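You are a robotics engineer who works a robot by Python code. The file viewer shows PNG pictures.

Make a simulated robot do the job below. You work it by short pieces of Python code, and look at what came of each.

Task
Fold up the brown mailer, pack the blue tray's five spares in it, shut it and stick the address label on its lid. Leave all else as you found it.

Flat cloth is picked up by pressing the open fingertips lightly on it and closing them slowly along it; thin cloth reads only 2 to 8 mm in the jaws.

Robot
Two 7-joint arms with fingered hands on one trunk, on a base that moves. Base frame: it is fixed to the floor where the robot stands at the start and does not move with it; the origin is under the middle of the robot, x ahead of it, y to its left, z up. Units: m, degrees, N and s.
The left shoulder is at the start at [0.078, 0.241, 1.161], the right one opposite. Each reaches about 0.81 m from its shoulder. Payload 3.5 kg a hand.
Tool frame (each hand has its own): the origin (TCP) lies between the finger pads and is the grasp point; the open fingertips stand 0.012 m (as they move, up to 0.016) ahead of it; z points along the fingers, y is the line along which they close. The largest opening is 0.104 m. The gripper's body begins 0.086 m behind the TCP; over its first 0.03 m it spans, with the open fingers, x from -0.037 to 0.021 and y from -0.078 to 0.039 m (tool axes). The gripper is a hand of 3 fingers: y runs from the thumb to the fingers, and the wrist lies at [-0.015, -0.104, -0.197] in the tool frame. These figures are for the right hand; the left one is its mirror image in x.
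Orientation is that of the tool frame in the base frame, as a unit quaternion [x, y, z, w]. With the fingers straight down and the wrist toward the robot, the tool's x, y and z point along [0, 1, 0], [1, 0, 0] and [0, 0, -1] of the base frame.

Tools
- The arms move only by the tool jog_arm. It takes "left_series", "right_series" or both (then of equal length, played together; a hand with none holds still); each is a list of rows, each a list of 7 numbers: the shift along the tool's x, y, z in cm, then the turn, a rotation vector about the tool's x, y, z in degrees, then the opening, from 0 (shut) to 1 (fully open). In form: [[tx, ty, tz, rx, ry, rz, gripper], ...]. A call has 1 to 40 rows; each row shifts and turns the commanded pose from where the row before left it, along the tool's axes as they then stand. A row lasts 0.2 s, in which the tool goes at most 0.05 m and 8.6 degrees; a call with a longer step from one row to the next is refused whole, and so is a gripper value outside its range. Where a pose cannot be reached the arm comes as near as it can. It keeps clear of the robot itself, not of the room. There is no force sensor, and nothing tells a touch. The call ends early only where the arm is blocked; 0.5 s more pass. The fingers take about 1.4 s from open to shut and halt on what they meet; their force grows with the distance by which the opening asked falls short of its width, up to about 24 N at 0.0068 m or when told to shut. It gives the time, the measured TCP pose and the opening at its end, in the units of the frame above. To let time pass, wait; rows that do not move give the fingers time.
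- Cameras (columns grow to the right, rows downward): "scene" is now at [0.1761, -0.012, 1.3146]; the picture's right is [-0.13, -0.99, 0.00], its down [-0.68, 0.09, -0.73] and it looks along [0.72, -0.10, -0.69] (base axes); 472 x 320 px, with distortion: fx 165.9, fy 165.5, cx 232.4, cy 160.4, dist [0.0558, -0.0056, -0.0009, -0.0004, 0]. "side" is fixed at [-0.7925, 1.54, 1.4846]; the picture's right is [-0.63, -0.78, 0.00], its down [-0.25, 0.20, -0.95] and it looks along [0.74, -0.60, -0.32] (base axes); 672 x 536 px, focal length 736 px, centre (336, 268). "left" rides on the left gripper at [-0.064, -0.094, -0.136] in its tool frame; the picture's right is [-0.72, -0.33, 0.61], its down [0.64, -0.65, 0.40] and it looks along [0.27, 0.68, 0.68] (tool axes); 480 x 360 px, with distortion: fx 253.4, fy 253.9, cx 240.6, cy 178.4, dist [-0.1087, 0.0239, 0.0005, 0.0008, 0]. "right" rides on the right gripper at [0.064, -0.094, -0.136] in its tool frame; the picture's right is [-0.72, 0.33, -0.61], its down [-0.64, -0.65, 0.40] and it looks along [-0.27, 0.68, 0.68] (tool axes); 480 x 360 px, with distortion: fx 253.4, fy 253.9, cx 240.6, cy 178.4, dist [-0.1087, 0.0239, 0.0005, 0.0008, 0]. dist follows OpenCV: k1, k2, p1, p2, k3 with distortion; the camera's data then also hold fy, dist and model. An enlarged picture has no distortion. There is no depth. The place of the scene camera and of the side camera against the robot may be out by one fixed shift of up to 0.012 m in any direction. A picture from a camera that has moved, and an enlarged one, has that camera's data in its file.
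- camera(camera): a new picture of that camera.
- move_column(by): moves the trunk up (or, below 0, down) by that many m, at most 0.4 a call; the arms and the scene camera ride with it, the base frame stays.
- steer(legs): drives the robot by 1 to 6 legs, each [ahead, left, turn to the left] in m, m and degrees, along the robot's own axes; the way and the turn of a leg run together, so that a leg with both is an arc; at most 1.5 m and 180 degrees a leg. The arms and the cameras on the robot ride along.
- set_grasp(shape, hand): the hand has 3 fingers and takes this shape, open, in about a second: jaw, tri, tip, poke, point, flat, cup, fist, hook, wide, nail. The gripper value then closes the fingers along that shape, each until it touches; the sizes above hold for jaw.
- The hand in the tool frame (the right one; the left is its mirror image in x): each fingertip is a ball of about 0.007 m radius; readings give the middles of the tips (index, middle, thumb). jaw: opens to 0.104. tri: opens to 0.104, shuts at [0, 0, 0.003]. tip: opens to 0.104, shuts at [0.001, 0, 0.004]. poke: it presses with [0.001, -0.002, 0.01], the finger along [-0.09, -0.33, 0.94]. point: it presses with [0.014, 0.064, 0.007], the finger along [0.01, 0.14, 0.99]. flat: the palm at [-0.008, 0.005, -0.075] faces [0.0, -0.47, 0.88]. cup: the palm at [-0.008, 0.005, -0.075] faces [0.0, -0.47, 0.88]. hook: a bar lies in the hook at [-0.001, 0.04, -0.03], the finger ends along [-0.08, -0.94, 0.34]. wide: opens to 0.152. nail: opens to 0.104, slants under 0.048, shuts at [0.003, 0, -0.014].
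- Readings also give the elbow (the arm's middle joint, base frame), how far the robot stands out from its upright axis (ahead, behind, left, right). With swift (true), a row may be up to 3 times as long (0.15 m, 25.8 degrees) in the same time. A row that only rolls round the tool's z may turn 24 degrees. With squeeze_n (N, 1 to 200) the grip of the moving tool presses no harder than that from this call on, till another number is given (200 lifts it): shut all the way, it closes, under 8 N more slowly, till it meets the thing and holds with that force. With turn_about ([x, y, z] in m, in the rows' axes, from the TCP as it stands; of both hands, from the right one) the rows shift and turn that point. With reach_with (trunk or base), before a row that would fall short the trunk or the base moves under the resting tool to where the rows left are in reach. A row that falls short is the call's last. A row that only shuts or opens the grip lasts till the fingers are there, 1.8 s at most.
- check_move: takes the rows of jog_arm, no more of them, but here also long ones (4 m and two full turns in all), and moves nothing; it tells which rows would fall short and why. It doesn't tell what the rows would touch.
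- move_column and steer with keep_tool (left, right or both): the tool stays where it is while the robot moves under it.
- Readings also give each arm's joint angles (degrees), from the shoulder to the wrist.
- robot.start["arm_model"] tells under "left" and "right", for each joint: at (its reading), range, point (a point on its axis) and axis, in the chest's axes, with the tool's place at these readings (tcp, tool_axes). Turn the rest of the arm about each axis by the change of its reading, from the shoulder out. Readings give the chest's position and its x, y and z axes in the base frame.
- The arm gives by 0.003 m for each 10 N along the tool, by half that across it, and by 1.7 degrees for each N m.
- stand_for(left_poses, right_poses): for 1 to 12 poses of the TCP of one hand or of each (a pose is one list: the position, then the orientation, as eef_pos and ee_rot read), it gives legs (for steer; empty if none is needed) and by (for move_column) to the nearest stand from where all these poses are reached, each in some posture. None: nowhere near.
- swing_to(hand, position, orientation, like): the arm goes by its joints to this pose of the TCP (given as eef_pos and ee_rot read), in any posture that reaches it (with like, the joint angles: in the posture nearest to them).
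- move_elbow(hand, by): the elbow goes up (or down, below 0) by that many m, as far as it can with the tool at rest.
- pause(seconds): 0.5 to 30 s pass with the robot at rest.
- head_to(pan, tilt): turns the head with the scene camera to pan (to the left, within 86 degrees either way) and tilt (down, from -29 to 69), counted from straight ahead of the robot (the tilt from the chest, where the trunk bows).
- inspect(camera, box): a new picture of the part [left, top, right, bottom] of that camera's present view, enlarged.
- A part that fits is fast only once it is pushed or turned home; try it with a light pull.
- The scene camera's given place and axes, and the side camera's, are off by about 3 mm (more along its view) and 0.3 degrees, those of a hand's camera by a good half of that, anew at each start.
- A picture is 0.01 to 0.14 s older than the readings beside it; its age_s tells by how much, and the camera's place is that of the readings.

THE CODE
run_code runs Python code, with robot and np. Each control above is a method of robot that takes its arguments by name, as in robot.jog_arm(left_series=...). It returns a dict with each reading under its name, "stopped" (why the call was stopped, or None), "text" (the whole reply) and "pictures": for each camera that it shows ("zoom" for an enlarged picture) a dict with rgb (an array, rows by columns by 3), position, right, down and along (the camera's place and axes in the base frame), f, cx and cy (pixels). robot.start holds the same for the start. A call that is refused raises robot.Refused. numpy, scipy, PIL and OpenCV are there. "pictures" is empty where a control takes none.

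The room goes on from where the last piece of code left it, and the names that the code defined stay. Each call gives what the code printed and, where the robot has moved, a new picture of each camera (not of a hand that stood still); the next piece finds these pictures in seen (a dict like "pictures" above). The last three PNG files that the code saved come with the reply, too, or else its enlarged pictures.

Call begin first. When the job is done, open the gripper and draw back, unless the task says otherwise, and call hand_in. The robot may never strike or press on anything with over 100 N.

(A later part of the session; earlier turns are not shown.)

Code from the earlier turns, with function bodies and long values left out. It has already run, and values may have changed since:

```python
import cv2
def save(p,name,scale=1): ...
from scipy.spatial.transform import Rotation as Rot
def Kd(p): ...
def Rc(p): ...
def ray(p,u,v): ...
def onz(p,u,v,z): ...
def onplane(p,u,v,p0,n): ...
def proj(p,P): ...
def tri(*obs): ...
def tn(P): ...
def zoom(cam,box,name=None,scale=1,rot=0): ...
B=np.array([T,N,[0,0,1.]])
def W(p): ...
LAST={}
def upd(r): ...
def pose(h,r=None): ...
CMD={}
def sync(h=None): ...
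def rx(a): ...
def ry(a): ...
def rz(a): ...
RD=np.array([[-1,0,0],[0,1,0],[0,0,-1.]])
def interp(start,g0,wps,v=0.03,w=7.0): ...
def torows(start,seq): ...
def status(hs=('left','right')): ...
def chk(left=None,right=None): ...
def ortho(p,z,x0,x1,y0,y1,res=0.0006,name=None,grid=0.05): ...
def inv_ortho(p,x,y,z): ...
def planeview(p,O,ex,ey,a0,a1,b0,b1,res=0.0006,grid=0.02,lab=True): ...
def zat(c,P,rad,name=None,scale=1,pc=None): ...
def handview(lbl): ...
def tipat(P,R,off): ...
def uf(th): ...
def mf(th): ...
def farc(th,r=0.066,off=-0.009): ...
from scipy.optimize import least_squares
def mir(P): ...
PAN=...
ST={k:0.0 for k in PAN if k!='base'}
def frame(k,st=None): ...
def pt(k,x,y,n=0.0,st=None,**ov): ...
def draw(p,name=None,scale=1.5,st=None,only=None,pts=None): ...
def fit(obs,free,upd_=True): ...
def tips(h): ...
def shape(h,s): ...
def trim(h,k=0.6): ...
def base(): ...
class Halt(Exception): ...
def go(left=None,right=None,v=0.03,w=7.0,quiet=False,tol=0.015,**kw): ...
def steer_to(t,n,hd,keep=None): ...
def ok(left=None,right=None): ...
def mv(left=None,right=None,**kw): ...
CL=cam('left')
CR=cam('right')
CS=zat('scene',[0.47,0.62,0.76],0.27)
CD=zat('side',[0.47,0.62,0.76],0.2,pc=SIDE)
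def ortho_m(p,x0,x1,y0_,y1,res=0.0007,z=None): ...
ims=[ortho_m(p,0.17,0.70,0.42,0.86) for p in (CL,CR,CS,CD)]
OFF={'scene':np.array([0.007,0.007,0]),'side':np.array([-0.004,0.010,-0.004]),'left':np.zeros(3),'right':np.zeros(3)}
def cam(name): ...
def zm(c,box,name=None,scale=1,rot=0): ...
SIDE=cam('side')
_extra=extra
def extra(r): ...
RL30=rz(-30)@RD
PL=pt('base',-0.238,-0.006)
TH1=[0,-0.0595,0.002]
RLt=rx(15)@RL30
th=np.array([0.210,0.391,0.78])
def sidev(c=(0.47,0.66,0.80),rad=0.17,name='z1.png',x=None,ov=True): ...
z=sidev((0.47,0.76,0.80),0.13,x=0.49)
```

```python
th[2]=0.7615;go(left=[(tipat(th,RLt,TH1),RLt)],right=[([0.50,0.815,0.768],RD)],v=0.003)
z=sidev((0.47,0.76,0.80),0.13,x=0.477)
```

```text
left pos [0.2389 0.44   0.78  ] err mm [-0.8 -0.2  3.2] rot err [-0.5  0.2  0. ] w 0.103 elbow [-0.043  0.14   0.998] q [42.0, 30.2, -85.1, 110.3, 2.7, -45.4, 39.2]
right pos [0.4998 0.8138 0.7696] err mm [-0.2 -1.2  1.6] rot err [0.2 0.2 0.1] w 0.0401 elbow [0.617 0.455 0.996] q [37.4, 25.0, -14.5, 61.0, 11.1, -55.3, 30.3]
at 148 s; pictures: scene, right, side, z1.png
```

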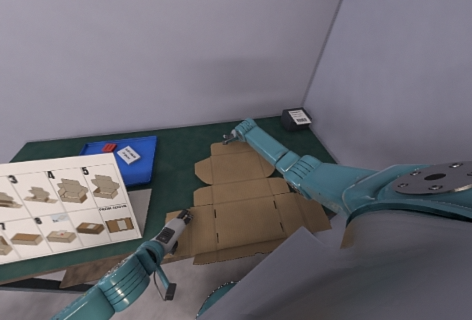

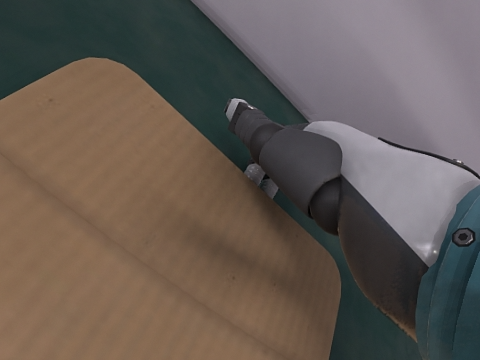

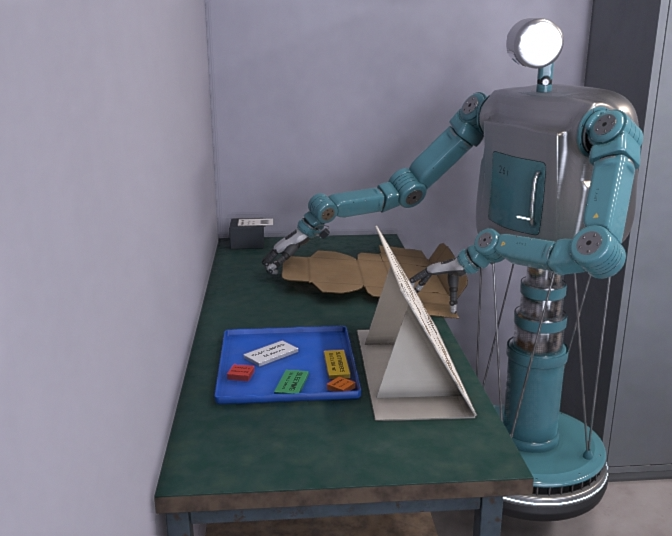

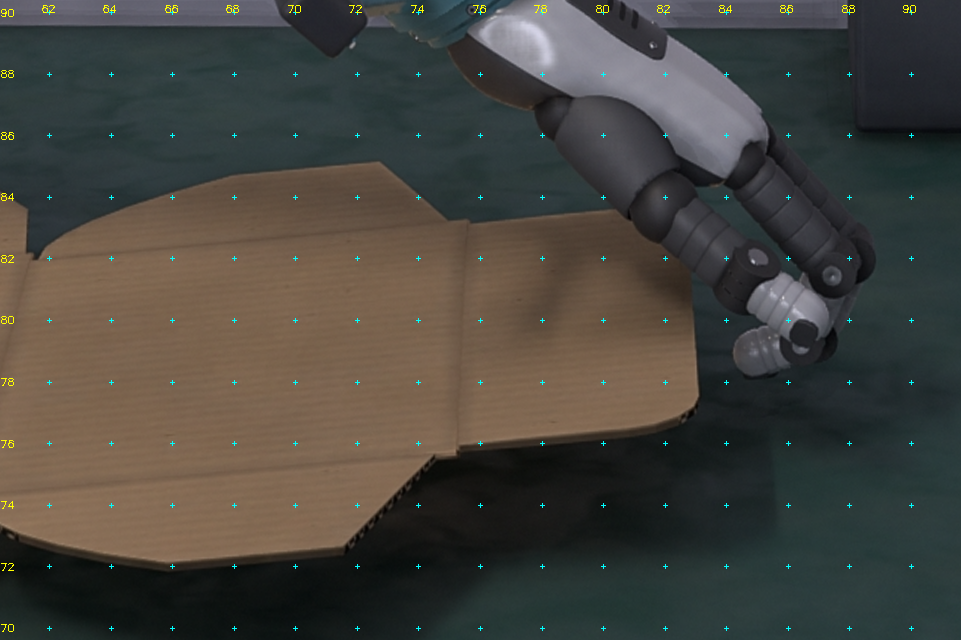

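```python
go(right=[([0.50,0.783,0.767],RD)],v=0.008,quiet=True)
th[2]=0.771;go(left=[(tipat(th,RLt,TH1),RLt)],v=0.003,quiet=True)
PL=tipat([0.210,0.396,0.774],RL30,TH1)
RLh=rx(-4)@RL30
FI=[0.002,0.0585,0.0035]
fpos=np.array([0.262,0.497,0.78])
go(left=[(tipat(fpos,RLh,FI),RLh)],v=0.004,w=4,quiet=True)
fpos[2]=0.766
go(left=[(tipat(fpos,RLh,FI),RLh)],v=0.004)
print(tips('left'))
z=sidev((0.47,0.70,0.81),0.17,x=0.477)
```

```text
left pos [0.2346 0.4467 0.7786] err mm [0.2 1.  5.5] rot err [ 0.6 -0.4  0.1] w 0.1011 elbow [-0.042  0.197  1.032] q [54.8, 25.2, -88.2, 102.5, 34.2, -51.4, 31.3]
[array([0.2684, 0.4926, 0.7735]), array([0.2542, 0.5024, 0.7715]), array([0.2047, 0.3945, 0.7793])]
at 154 s; pictures: scene, right, left, side, z1.png
```

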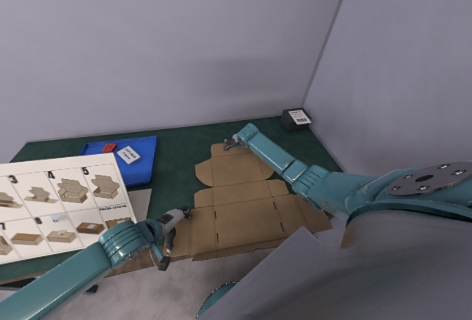

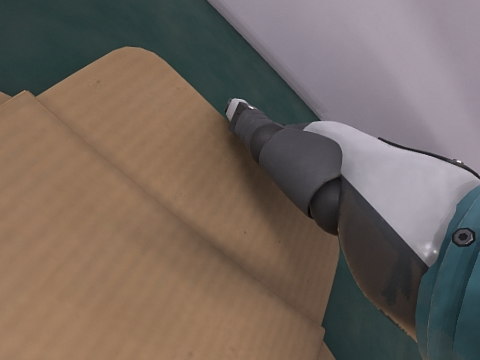

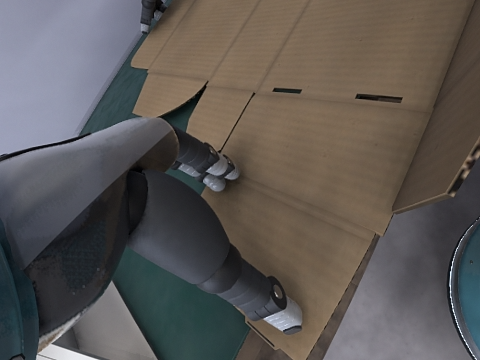

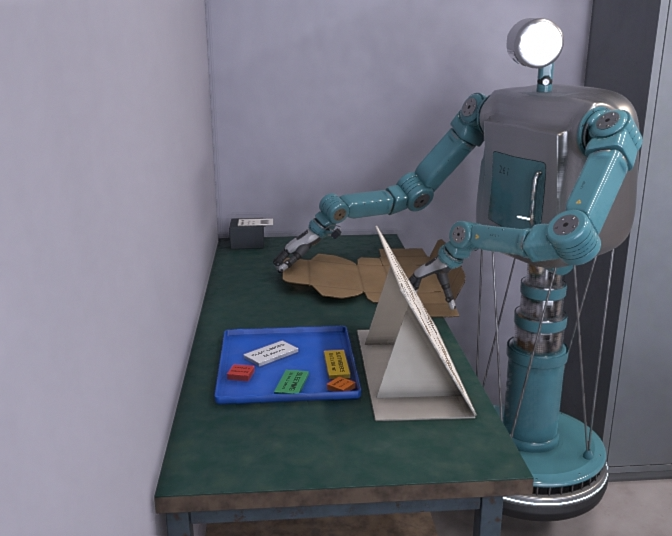

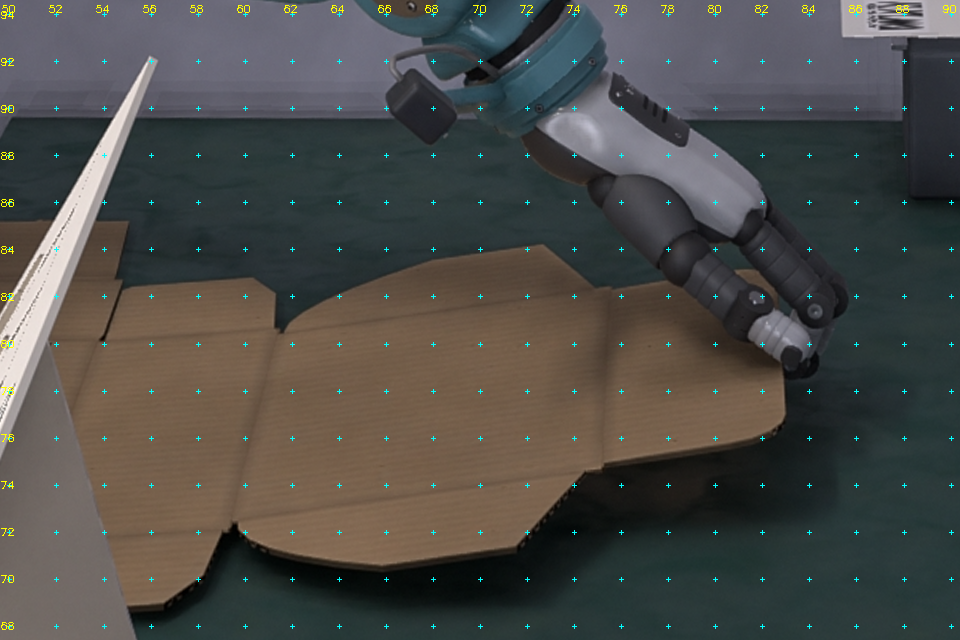

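```python
HK=[0.008,0.034,-0.0166]
Cb=np.array([0.492,0.526,0.762])
def barc(a,r=0.287,k=0.5):
    R=rx(k*(a-4))@RD
    return (tipat(Cb+r*np.array([0,np.cos(np.radians(a)),np.sin(np.radians(a))]),R,HK),R)
ok(right=[barc(a) for a in range(10,101,10)])
mv(right=[barc(10,0.290),barc(20,0.289),barc(30,0.288)],v=0.015)
z=sidev((0.47,0.66,0.86),0.2,x=0.477)
```

```text
10 rows: right hand would fall short: row 7, 8, 9, 10 (row 7: joint 4 at its end (1 is at the shoulder); short by 0.032 m and 3.0 degrees; the last pose is in reach with the trunk moved by 0.1 m; with reach_with the robot looks for a place from which the rows are in reach)
right pos [0.4969 0.7455 0.8834] err mm [-3.1 -0.5  1.2] rot err [-0.1 -0.  -0.1] w 0.04 elbow [0.68  0.393 0.974] q [19.1, 31.8, -9.5, 106.5, 2.7, -72.9, 41.5]
at 157 s; pictures: scene, right, side, z1.png
```

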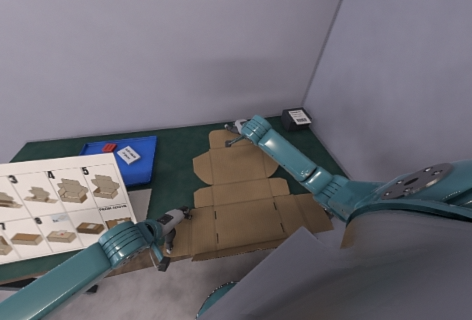

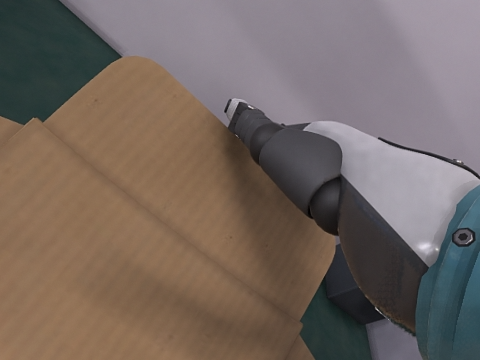

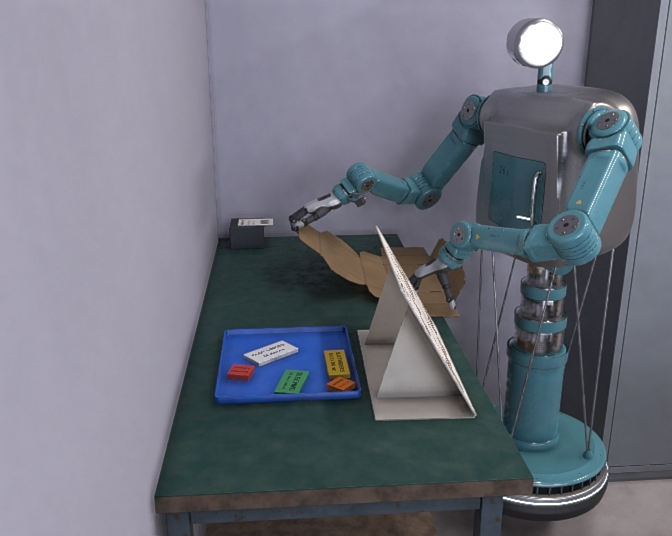

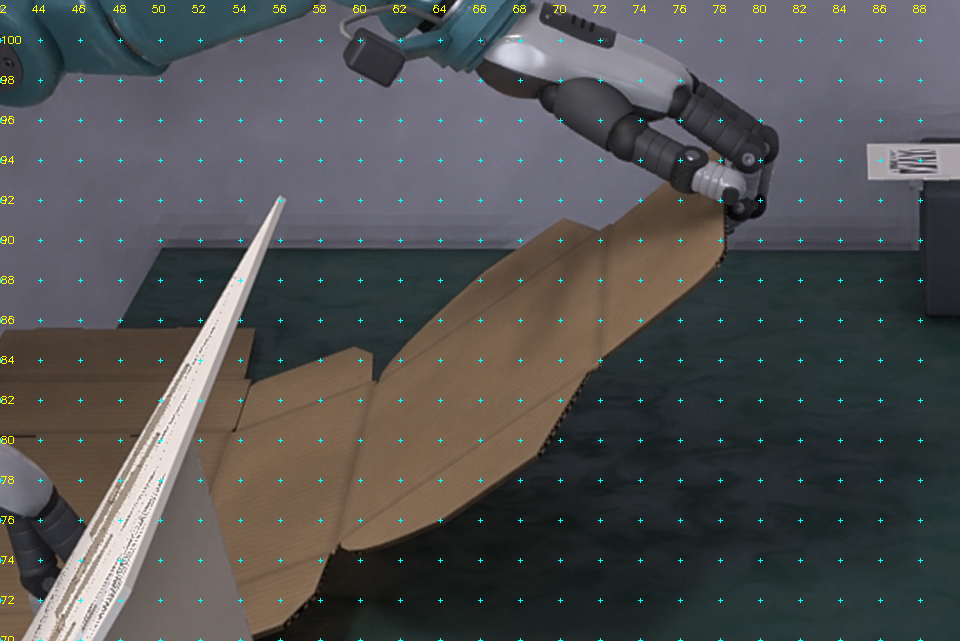

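```python
def barc(a,r=0.287,tilt=None):
    R=rx(a-10 if tilt is None else tilt)@RD
    return (tipat(Cb+r*np.array([0,np.cos(np.radians(a)),np.sin(np.radians(a))]),R,HK),R)
mv(right=[barc(40,0.286,28),barc(50,0.285)],v=0.015,w=4)
print(LAST['right_fingertips'])
z=sidev((0.47,0.62,0.88),0.2,x=0.477)
```

```text
right pos [0.4987 0.6937 0.9486] err mm [-1.3 -0.1  2.8] rot err [-0.  -0.2  0.3] w 0.04 elbow [0.709 0.304 0.953] q [-1.2, 29.0, -7.9, 127.7, -29.5, -60.1, 54.7]
[[0.0076, 0.0329, -0.016], [-0.0101, 0.0372, -0.0095], [0.0495, 0.0476, -0.0416]]
at 159 s; pictures: scene, right, side, z1.png
```

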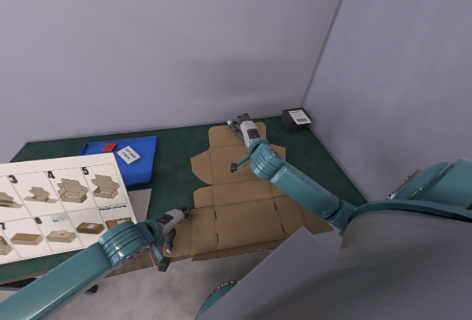

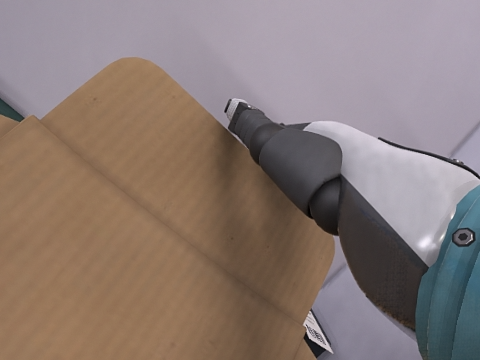

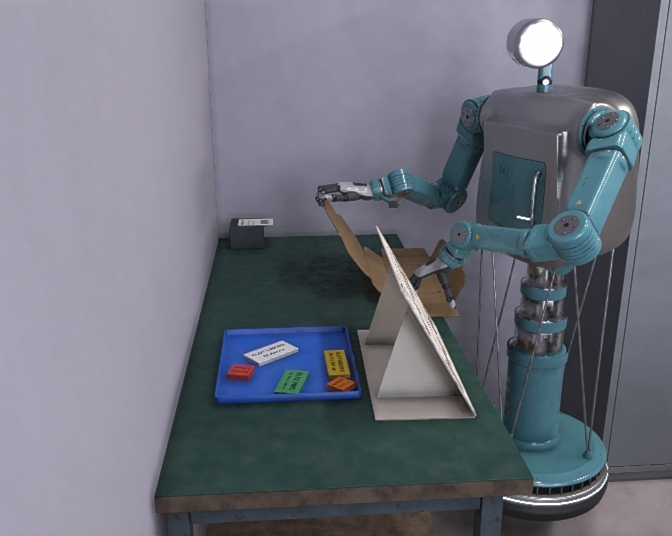

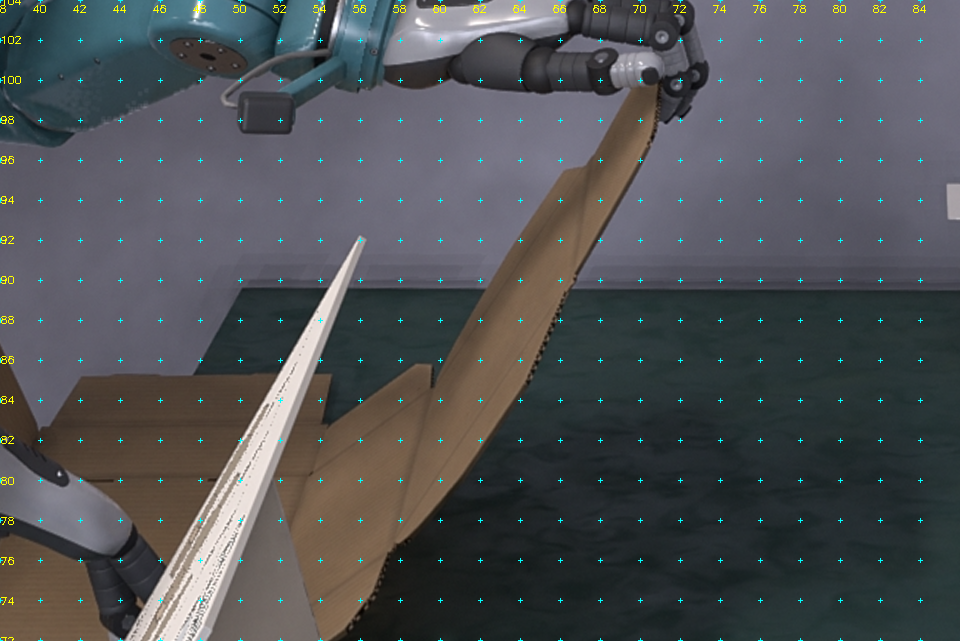

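```python
cl,cr=CMD['left'],CMD['right']
steer_to(0.385,0.05,0,'both')
print(pose('left')[0]-cl[0],pose('right')[0]-cr[0]);status()
w=[barc(60,0.284,45),barc(70,0.283,45),barc(80,0.282,45),barc(90,0.282,45),barc(100,0.282,45)]
ok(right=w)
z=sidev((0.47,0.58,0.90),0.2,x=0.477)
```

```text
base [0.3868 0.0524 0.1   ] None []
[-0.0004 -0.0002  0.0037] [-0.0017  0.0008  0.0032]
left pos [0.2341 0.4456 0.7768] err mm [0. 0. 0.] rot err [0. 0. 0.] w 0.1029 elbow [-0.07   0.248  1.055] q [44.8, 50.6, -79.0, 115.9, 23.7, -50.5, 48.0]
right pos [0.4983 0.6946 0.949 ] err mm [0. 0. 0.] rot err [0. 0. 0.] w 0.04 elbow [0.66  0.263 0.962] q [31.5, 9.6, -32.3, 95.4, -26.0, -48.8, 45.6]
at 164 s; pictures: scene, side, z1.png
```

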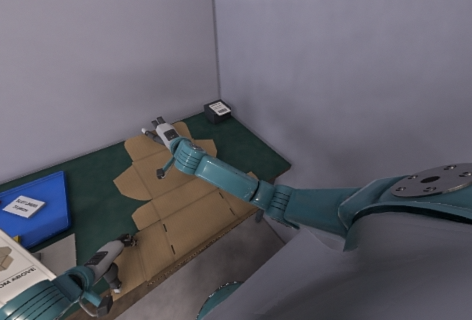

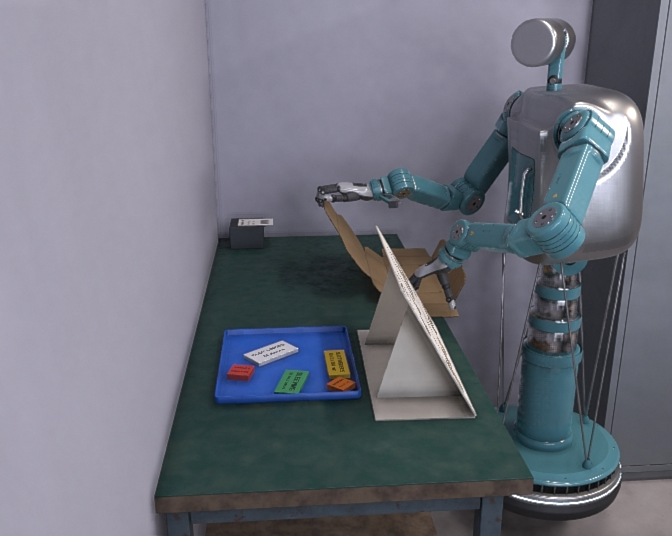

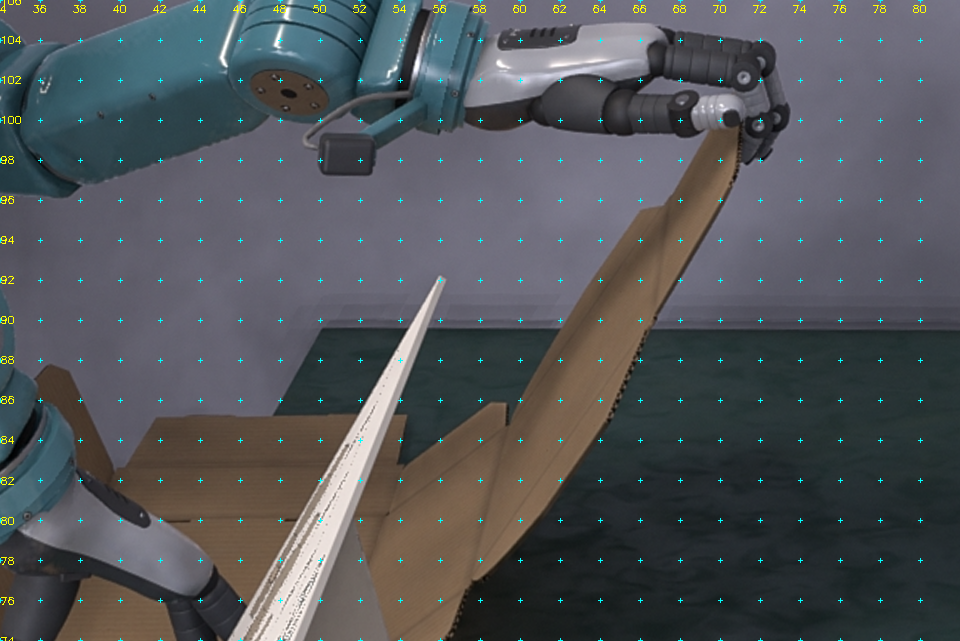

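```python
upd(robot.head_to(pan=-8,tilt=50))
p,R=CMD['left'];go(left=[(p+[0,0,-0.0015],R)],quiet=True)
go(right=w[:2],v=0.015,w=4)
z=sidev((0.47,0.58,0.90),0.2,x=0.477,name='z1.png')
go(right=w[2:4],v=0.015,w=4)
z=sidev((0.47,0.55,0.90),0.2,x=0.477,name='z2.png');status()
```

```text
right pos [0.5004 0.6087 0.9906] err mm [ 0.4 -1.8 -1.6] rot err [-0.2  0.2  0.1] w 0.04 elbow [0.685 0.208 0.938] q [20.5, 14.5, -34.9, 119.0, -32.3, -57.5, 45.9]
right pos [0.5005 0.5117 1.0077] err mm [ 0.5 -2.  -0.5] rot err [-0.2  0.1  0.2] w 0.04 elbow [0.696 0.142 0.926] q [8.0, 16.6, -39.1, 138.3, -39.7, -65.7, 42.4]
left pos [0.2346 0.4463 0.7758] err mm [0.5 0.7 0.5] rot err [ 0.5 -0.1 -0.3] w 0.1025 elbow [-0.072  0.25   1.056] q [44.5, 50.6, -78.9, 115.9, 23.1, -50.2, 48.2]
right pos [0.5005 0.5117 1.0077] err mm [ 0.5 -2.  -0.5] rot err [-0.2  0.1  0.2] w 0.04 elbow [0.696 0.142 0.926] q [8.0, 16.6, -39.1, 138.3, -39.7, -65.7, 42.4]
at 170 s; pictures: scene, right, side, z1.png, z2.png
```

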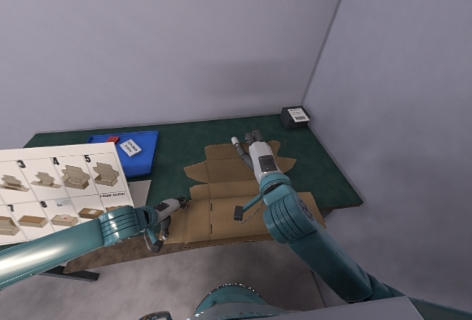

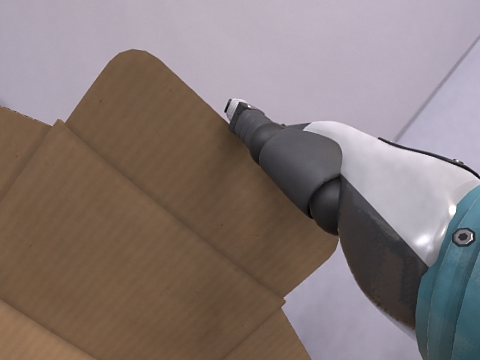

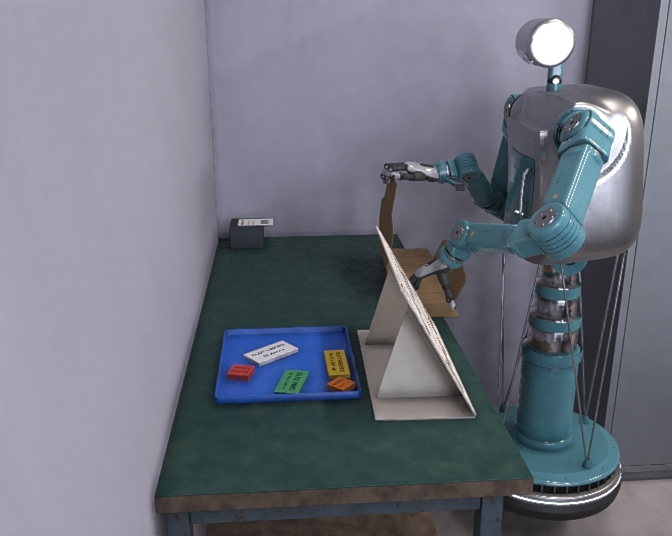

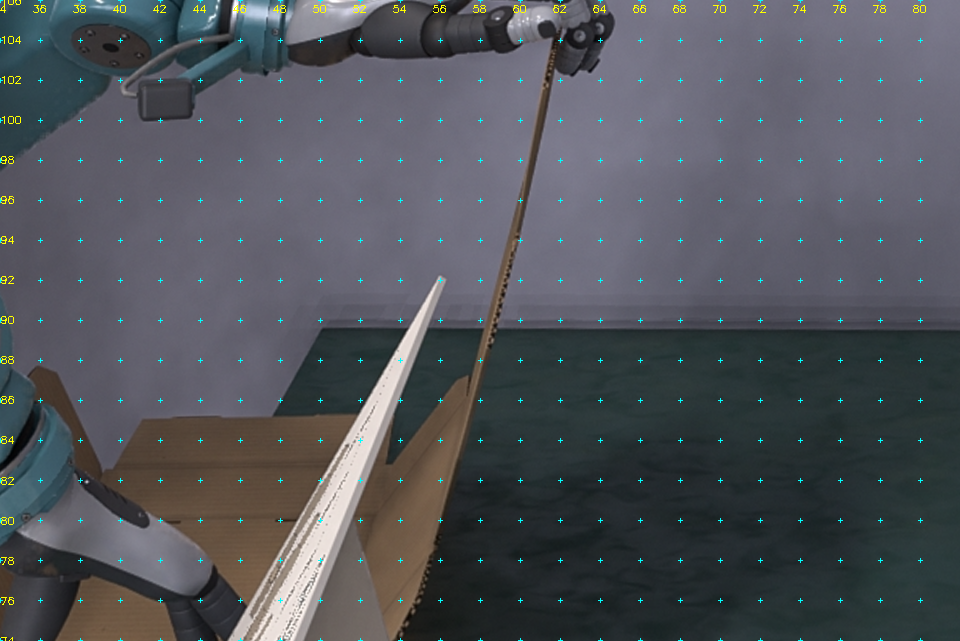

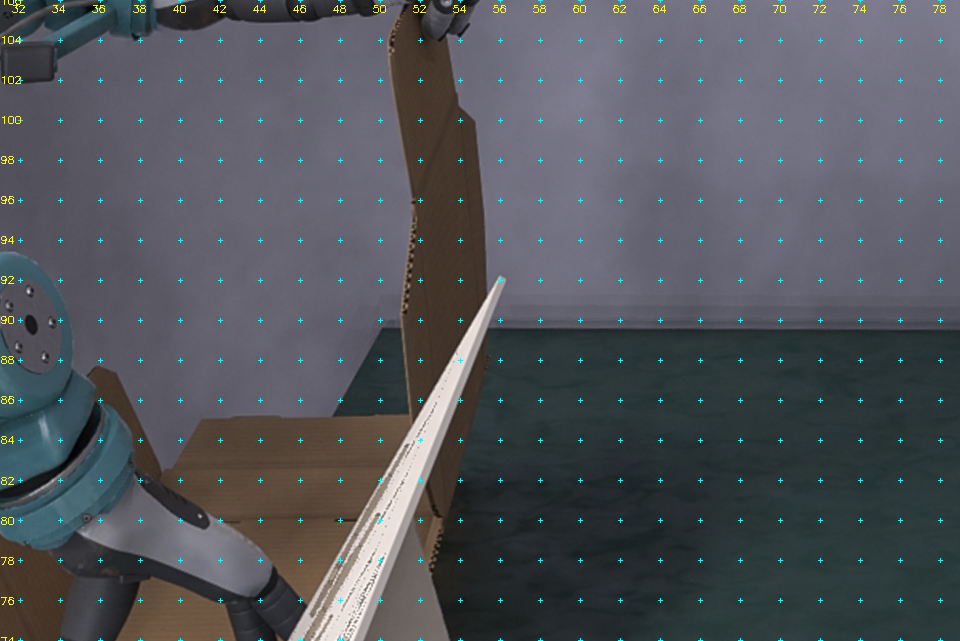

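```python
def barc2(a,r,tilt,yaw):
    R=rz(yaw)@rx(tilt)@RD
    return (tipat(Cb+r*np.array([0,np.cos(np.radians(a)),np.sin(np.radians(a))]),R,HK),R)
for tl in (45,55,65):
  for ymax in (60,80):
    w=[barc2(95,0.285,45,20),barc2(100,0.285,(45+tl)/2,40),barc2(110,0.285,tl,60),barc2(120,0.285,tl,ymax),barc2(130,0.285,tl,ymax),barc2(140,0.285,tl,ymax)]
    print(tl,ymax,ok(right=w))
```

```text
45 60 True
45 80 True
55 60 True
55 80 True
65 60 True
65 80 True
at 170 s; pictures: scene, side
```

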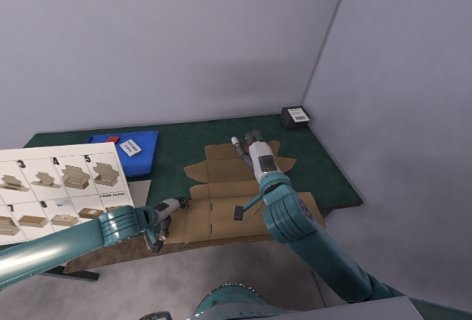

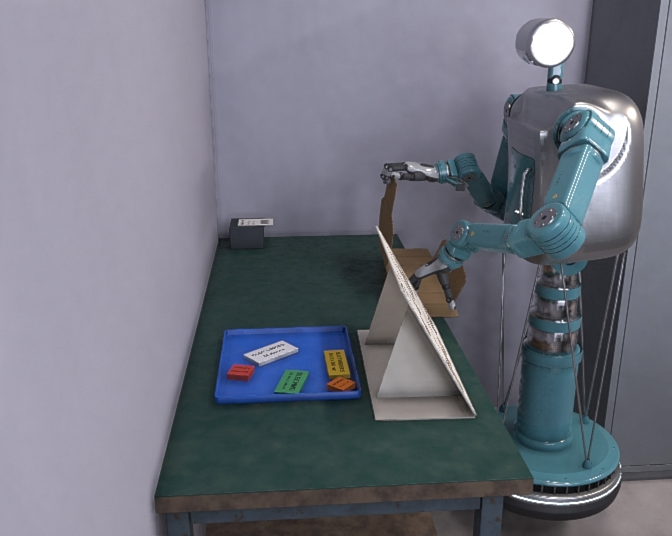

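```python
w=[barc2(95,0.285,45,20),barc2(100,0.285,42,40),barc2(110,0.285,40,55),barc2(120,0.285,40,65),barc2(130,0.285,40,65),barc2(140,0.285,40,65)]
mv(right=w[:2],v=0.012,w=5)
assert (B@np.array(LAST['right_elbow']))[0]<0.85
mv(right=w[2:4],v=0.012,w=5)
z=sidev((0.47,0.48,0.90),0.2,x=0.477,name='z1.png');print(LAST['right_fingertips'])
```

```text
right pos [0.5063 0.4693 1.0081] err mm [-1.  -1.6  0.5] rot err [-0.1  0.4  0.2] w 0.04 elbow [0.879 0.157 1.062] q [13.1, 60.3, -33.4, 140.9, 8.1, -26.6, 45.1]
Traceback (most recent call last):
  File "code47", line 4, in <module>
    assert (B@np.array(LAST['right_elbow']))[0]<0.85
           ^^^^^^^^^^^^^^^^^^^^^^^^^^^^^^^^^^^^^^^^^
AssertionError
at 173 s; pictures: scene, right, side
```

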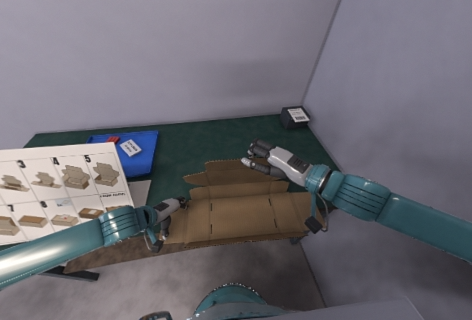

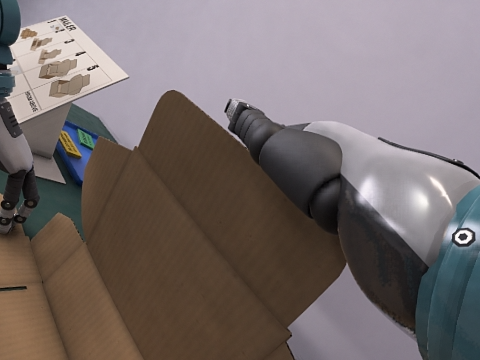

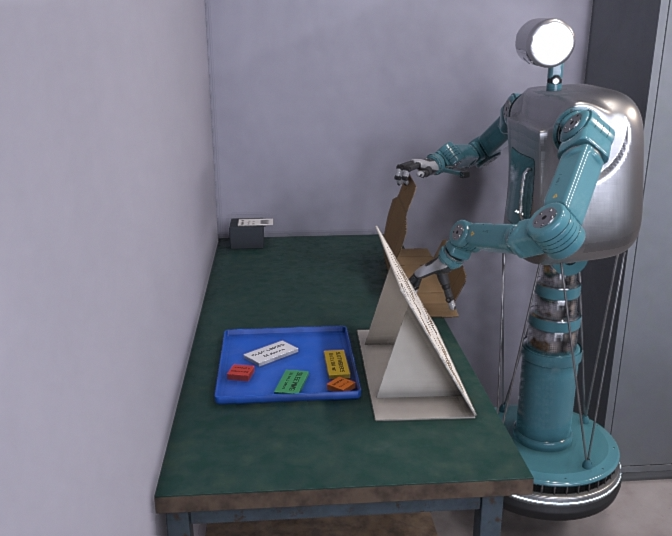

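```python
steer_to(0.325,0.045,0,'both');status()
ok(right=w[2:])
mv(right=w[2:4],v=0.012,w=5)
z=sidev((0.47,0.48,0.90),0.2,x=0.477,name='z1.png');print(LAST['right_fingertips'])
```

```text
base [ 0.3225  0.0467 -0.2   ] None []
left pos [0.2348 0.4464 0.7762] err mm [0. 0. 0.] rot err [0. 0. 0.] w 0.1029 elbow [-0.085  0.267  1.026] q [44.9, 39.3, -78.5, 112.3, 20.5, -57.7, 50.0]
right pos [0.5059 0.4694 1.0078] err mm [0. 0. 0.] rot err [0. 0. 0.] w 0.0399 elbow [0.846 0.119 1.118] q [-0.4, 71.9, -18.6, 136.5, 8.6, -11.7, 51.9]
right pos [0.5099 0.3854 0.9728] err mm [ 0.6  1.1 -1.4] rot err [ 0.1  0.  -0.1] w 0.0402 elbow [0.862 0.127 1.189] q [-6.5, 88.0, -24.7, 130.3, 7.9, 21.3, 47.9]
[[0.0083, 0.0331, -0.0163], [-0.0101, 0.0372, -0.0095], [0.0495, 0.0476, -0.0416]]
at 178 s; pictures: scene, right, side, z1.png
```

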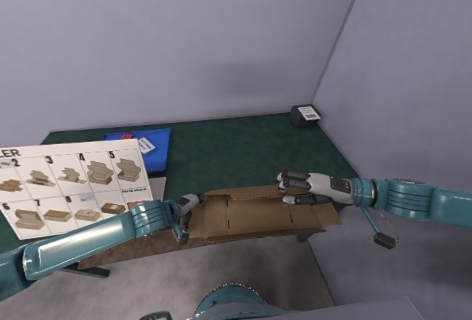

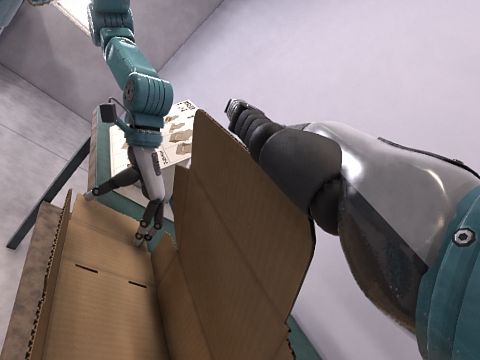

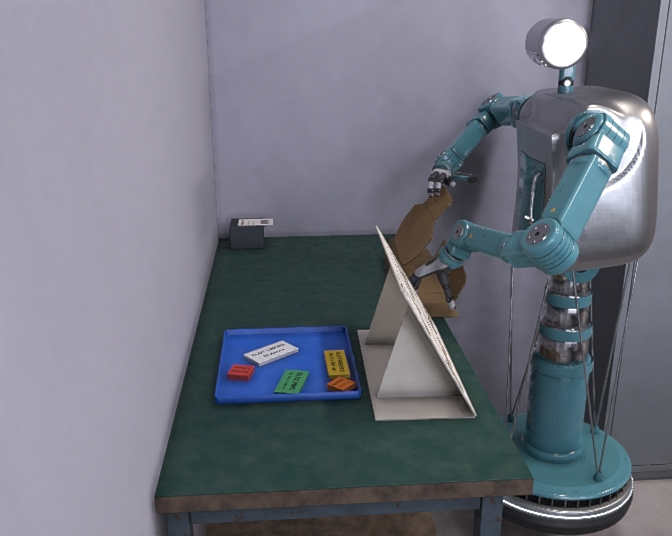

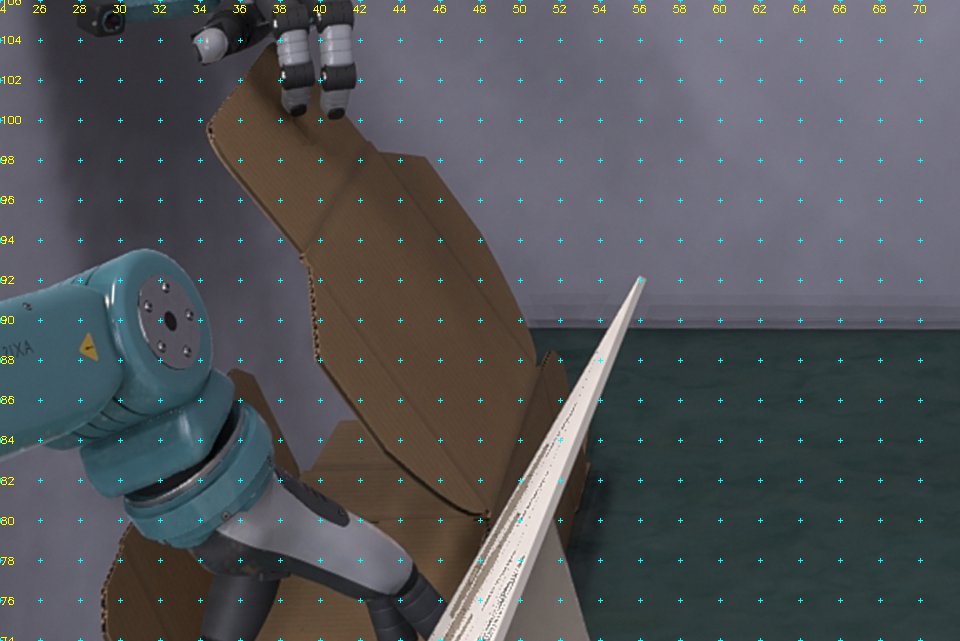

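```python
mv(right=[barc2(130,0.285,40,65),barc2(139,0.285,40,65)],v=0.012,w=5)
z=sidev((0.47,0.46,0.88),0.2,x=0.477,name='z1.png');Rov=cam('right')
mv(right=[barc2(130,0.285,40,65),barc2(120,0.285,40,65),barc2(110,0.285,40,65),barc2(100,0.285,40,60),barc2(90,0.285,40,55),barc2(82,0.285,40,55)],v=0.015,w=5)
z=sidev((0.47,0.52,0.90),0.2,x=0.477,name='z2.png')
```

```text
right pos [0.5104 0.3132 0.9129] err mm [ 1.1  1.5 -1.5] rot err [ 0.1  0.  -0.1] w 0.0402 elbow [0.862 0.118 1.193] q [-17.8, 89.6, -34.7, 130.8, 30.5, 27.7, 9.1]
right pos [0.5086 0.5621 1.0081] err mm [-0.6 -1.3 -1.6] rot err [-0.3  0.2  0.1] w 0.0401 elbow [0.827 0.218 1.123] q [49.5, 65.4, -55.8, 106.2, -45.8, 21.0, 113.2]
at 185 s; pictures: scene, right, side, z1.png, z2.png
```

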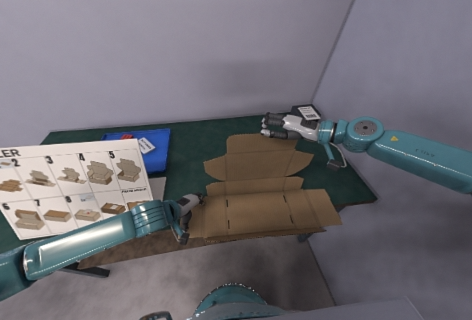

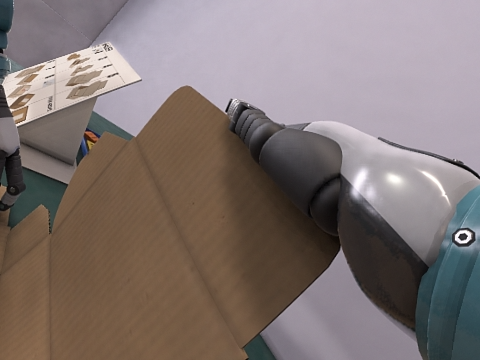

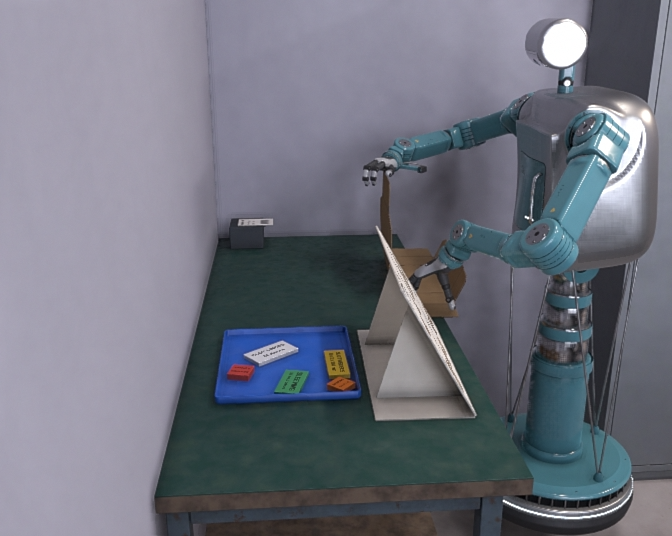

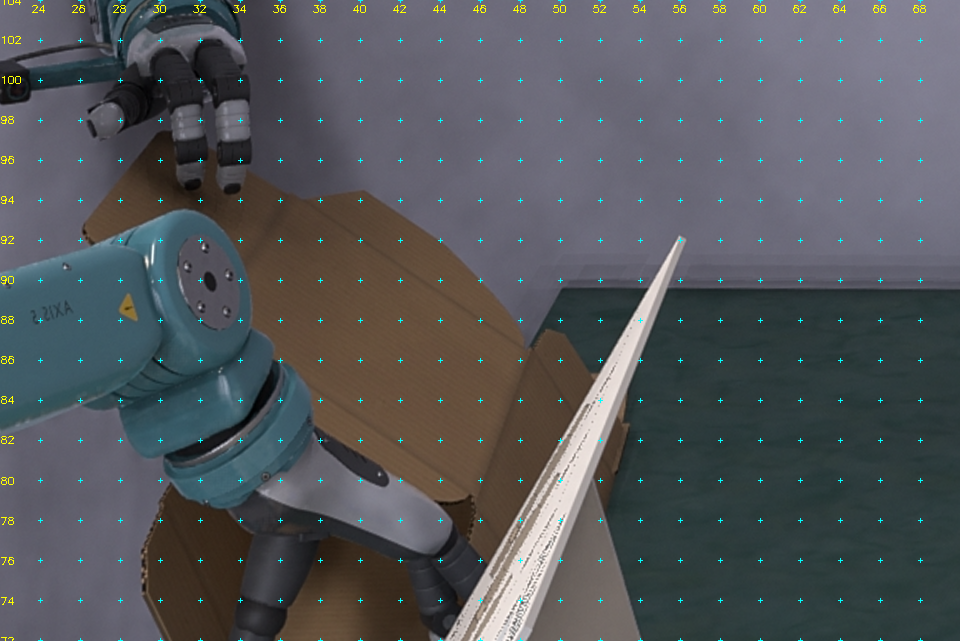

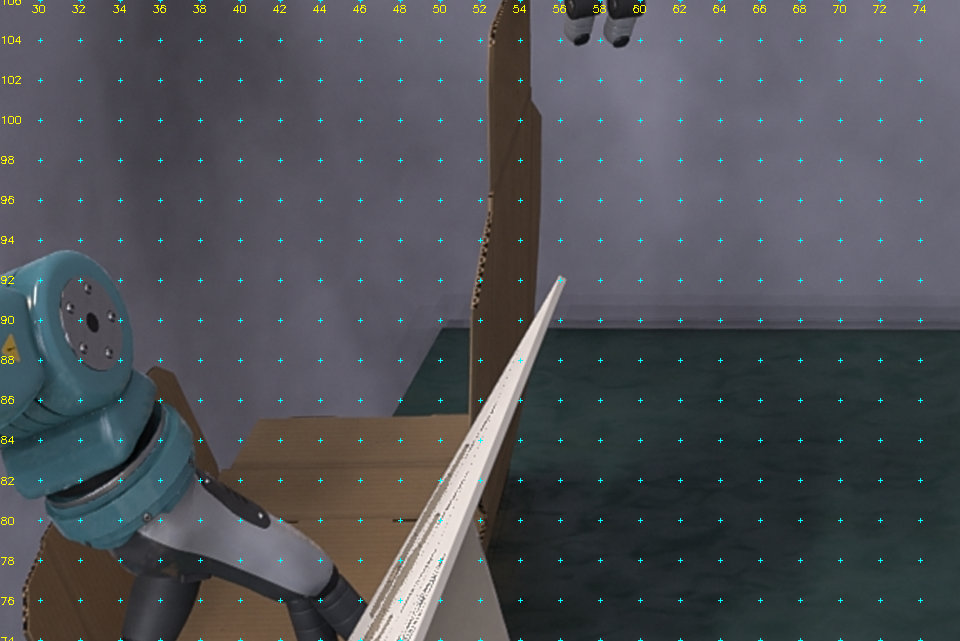

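```python
p,R=CMD['right']
mv(right=[(p+[0,0,0.025],R),([0.62,0.47,1.06],rz(35)@rx(30)@RD)],v=0.02);trim('right')
shape('right','jaw')
p,R=CMD['left']
mv(left=[(p+[0,0,0.02],R,None,0.007),(p+[0,0,0.07],R)],quiet=True);trim('left',0.9)
ST.update(B=88,F=63)
zs=zat('scene',[0.47,0.48,0.84],0.25);draw(zs,'z1.png',2.2)
draw(cam('left'),'z2.png',2);
```

```text
right pos [0.6207 0.4711 1.0593] err mm [ 0.7  1.1 -0.7] rot err [-0.2 -0.1 -0.1] w 0.0401 elbow [0.863 0.082 1.249] q [58.7, 102.0, -66.4, 133.2, -84.2, 8.4, 169.7]
at 190 s; pictures: scene, right, left, side, z1.png, z2.png
```

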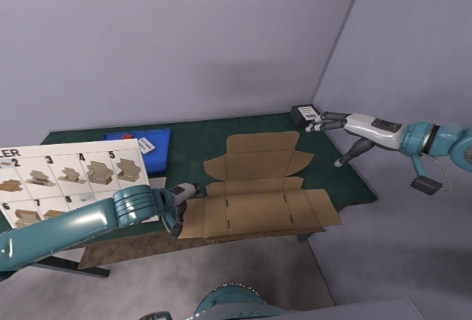

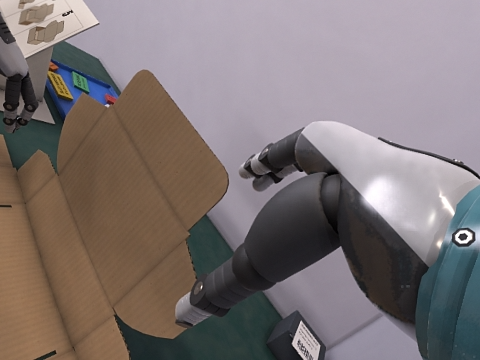

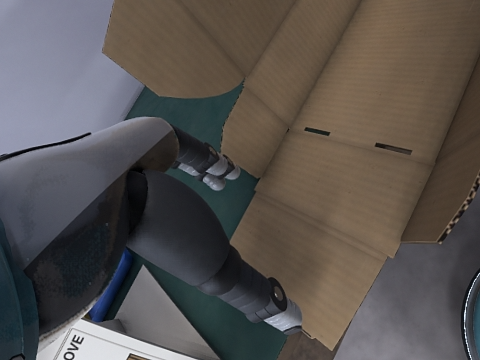

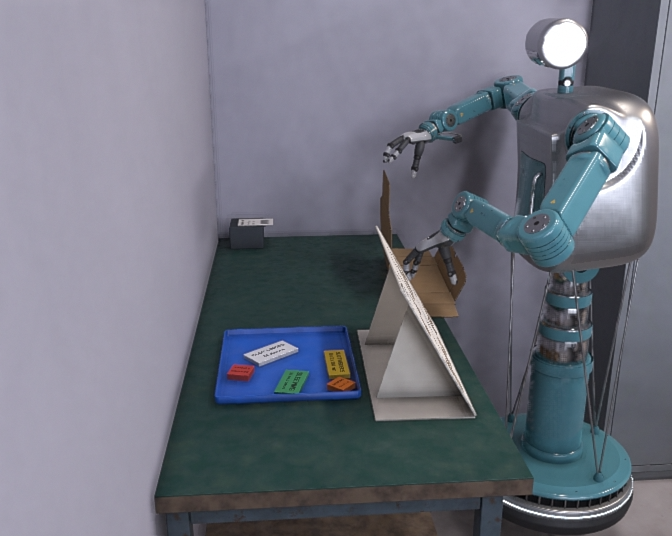

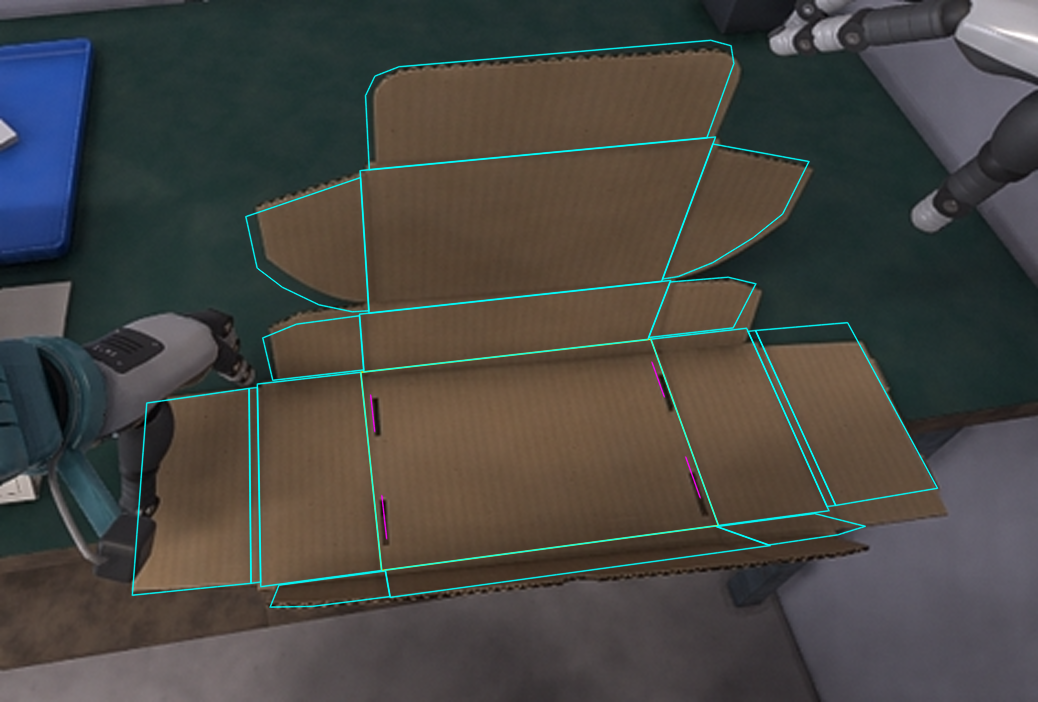

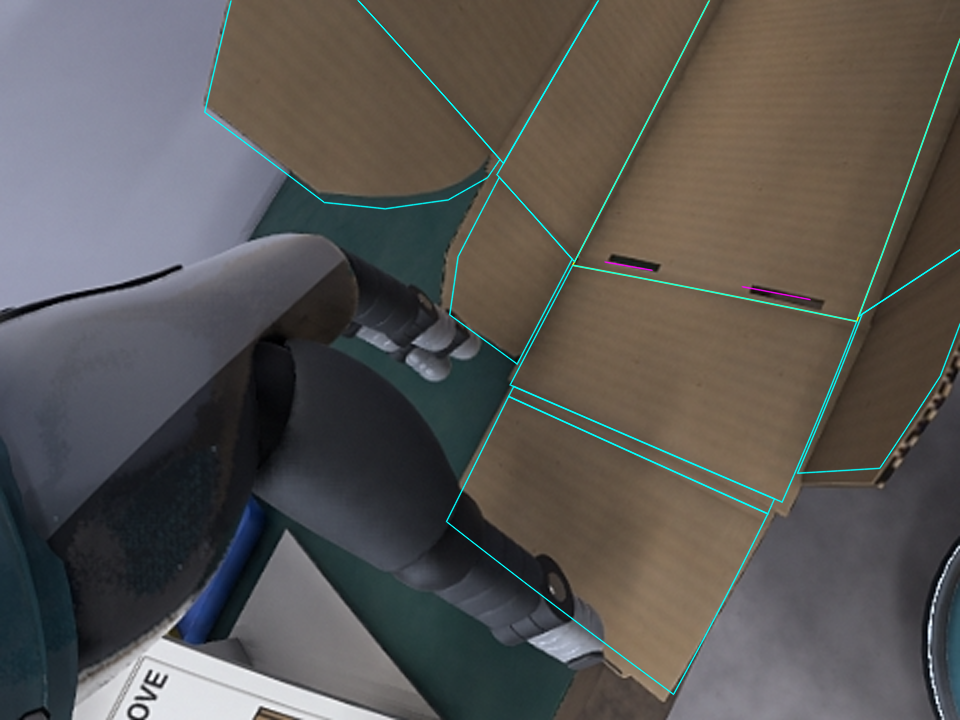

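```python
AM=robot.start['arm_model']
def chest(): return B@np.array(LAST['chest position']), B@np.array(LAST['chest axes']).T
def fk(h,q,ch=None):
    m=AM[h];R=np.eye(3);o=np.zeros(3);pts=[]
    for i in range(7):
        p=np.array(m['point'][i]);a=np.array(m['axis'][i]);a=a/np.linalg.norm(a)
        pts.append(o+R@p)
        Q=Rot.from_rotvec(a*np.radians(q[i]-m['at'][i])).as_matrix()
        o=o+R@(p-Q@p);R=R@Q
    c,C=ch or chest()
    return c+C@(o+R@np.array(m['tcp'])),C@R@np.array(m['tool_axes']).T,[c+C@p for p in pts]
def ik(h,P,R,q0,ch=None,wq=0.002):
    m=AM[h];lo=np.array(m['range'])[:,0];hi=np.array(m['range'])[:,1]
    def res(q):
        p,Rr,_=fk(h,q,ch);return np.concatenate([(p-P)*100,np.degrees(Rot.from_matrix(Rr@R.T).as_rotvec())*0.3,(q-np.array(q0))*wq])
    s=least_squares(res,np.clip(q0,lo+0.1,hi-0.1),bounds=(lo,hi));return s.x,np.linalg.norm(s.fun[:6])
q=np.array(LAST['right_joint angles']);p,R,pts=fk('right',q);print(p,pose('right')[0],pts[3],B@np.array(LAST['right_elbow']))
Pt=np.array([0.66,0.45,0.98]);Rt=rz(20)@rx(10)@RD
q1,e=ik('right',Pt,Rt,[10,45,-10,125,30,-60,25]);print(q1,e)
for s in np.linspace(0,1,9):
    p,R,pts=fk('right',q+(q1-q)*s);print(np.round(s,2),p,'finger',p+R@[0,0.06,0],'elbow',pts[3],'wrist',pts[5])
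```

```text
[0.6208 0.4703 1.0583] [0.6198 0.4702 1.0577] [0.8643 0.0845 1.2518] [0.8634 0.0818 1.2486]
[ -8.2899  51.6792  22.0904 134.4914  59.4829 -70.166    5.2006] 0.0014781336965482112
0.0 [0.6208 0.4703 1.0583] finger [0.5909 0.5131 1.0879] elbow [0.8643 0.0845 1.2518] wrist [0.7409 0.3246 1.1782]
0.12 [0.5723 0.4982 1.1064] finger [0.5432 0.5311 1.1472] elbow [0.8662 0.1138 1.2361] wrist [0.7151 0.3426 1.18  ]
0.25 [0.5525 0.5261 1.1495] finger [0.5296 0.5526 1.1981] elbow [0.8651 0.1366 1.2132] wrist [0.6928 0.3546 1.1804]
0.38 [0.5614 0.5531 1.1734] finger [0.5459 0.5783 1.2256] elbow [0.8612 0.1512 1.185 ] wrist [0.6767 0.3615 1.1802]
0.5 [0.5898 0.573  1.1678] finger [0.5806 0.6023 1.2193] elbow [0.8549 0.1568 1.1536] wrist [0.6685 0.364  1.1793]
0.62 [0.6233 0.5766 1.1323] finger [0.6181 0.6144 1.1786] elbow [0.8462 0.1528 1.1213] wrist [0.6694 0.3624 1.1771]
0.75 [0.6489 0.5567 1.078 ] finger [0.6441 0.6044 1.1141] elbow [0.8353 0.1392 1.0903] wrist [0.6793 0.3564 1.1727]
0.88 [0.6606 0.5126 1.0221] finger [0.6509 0.5673 1.0448] elbow [0.8223 0.1167 1.0629] wrist [0.6971 0.3449 1.1655]
1.0 [0.66 0.45 0.98] finger [0.6398 0.5055 0.9904] elbow [0.807  0.0862 1.041 ] wrist [0.721  0.3263 1.1561]
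at 190 s; pictures: none, as the robot has not moved
```

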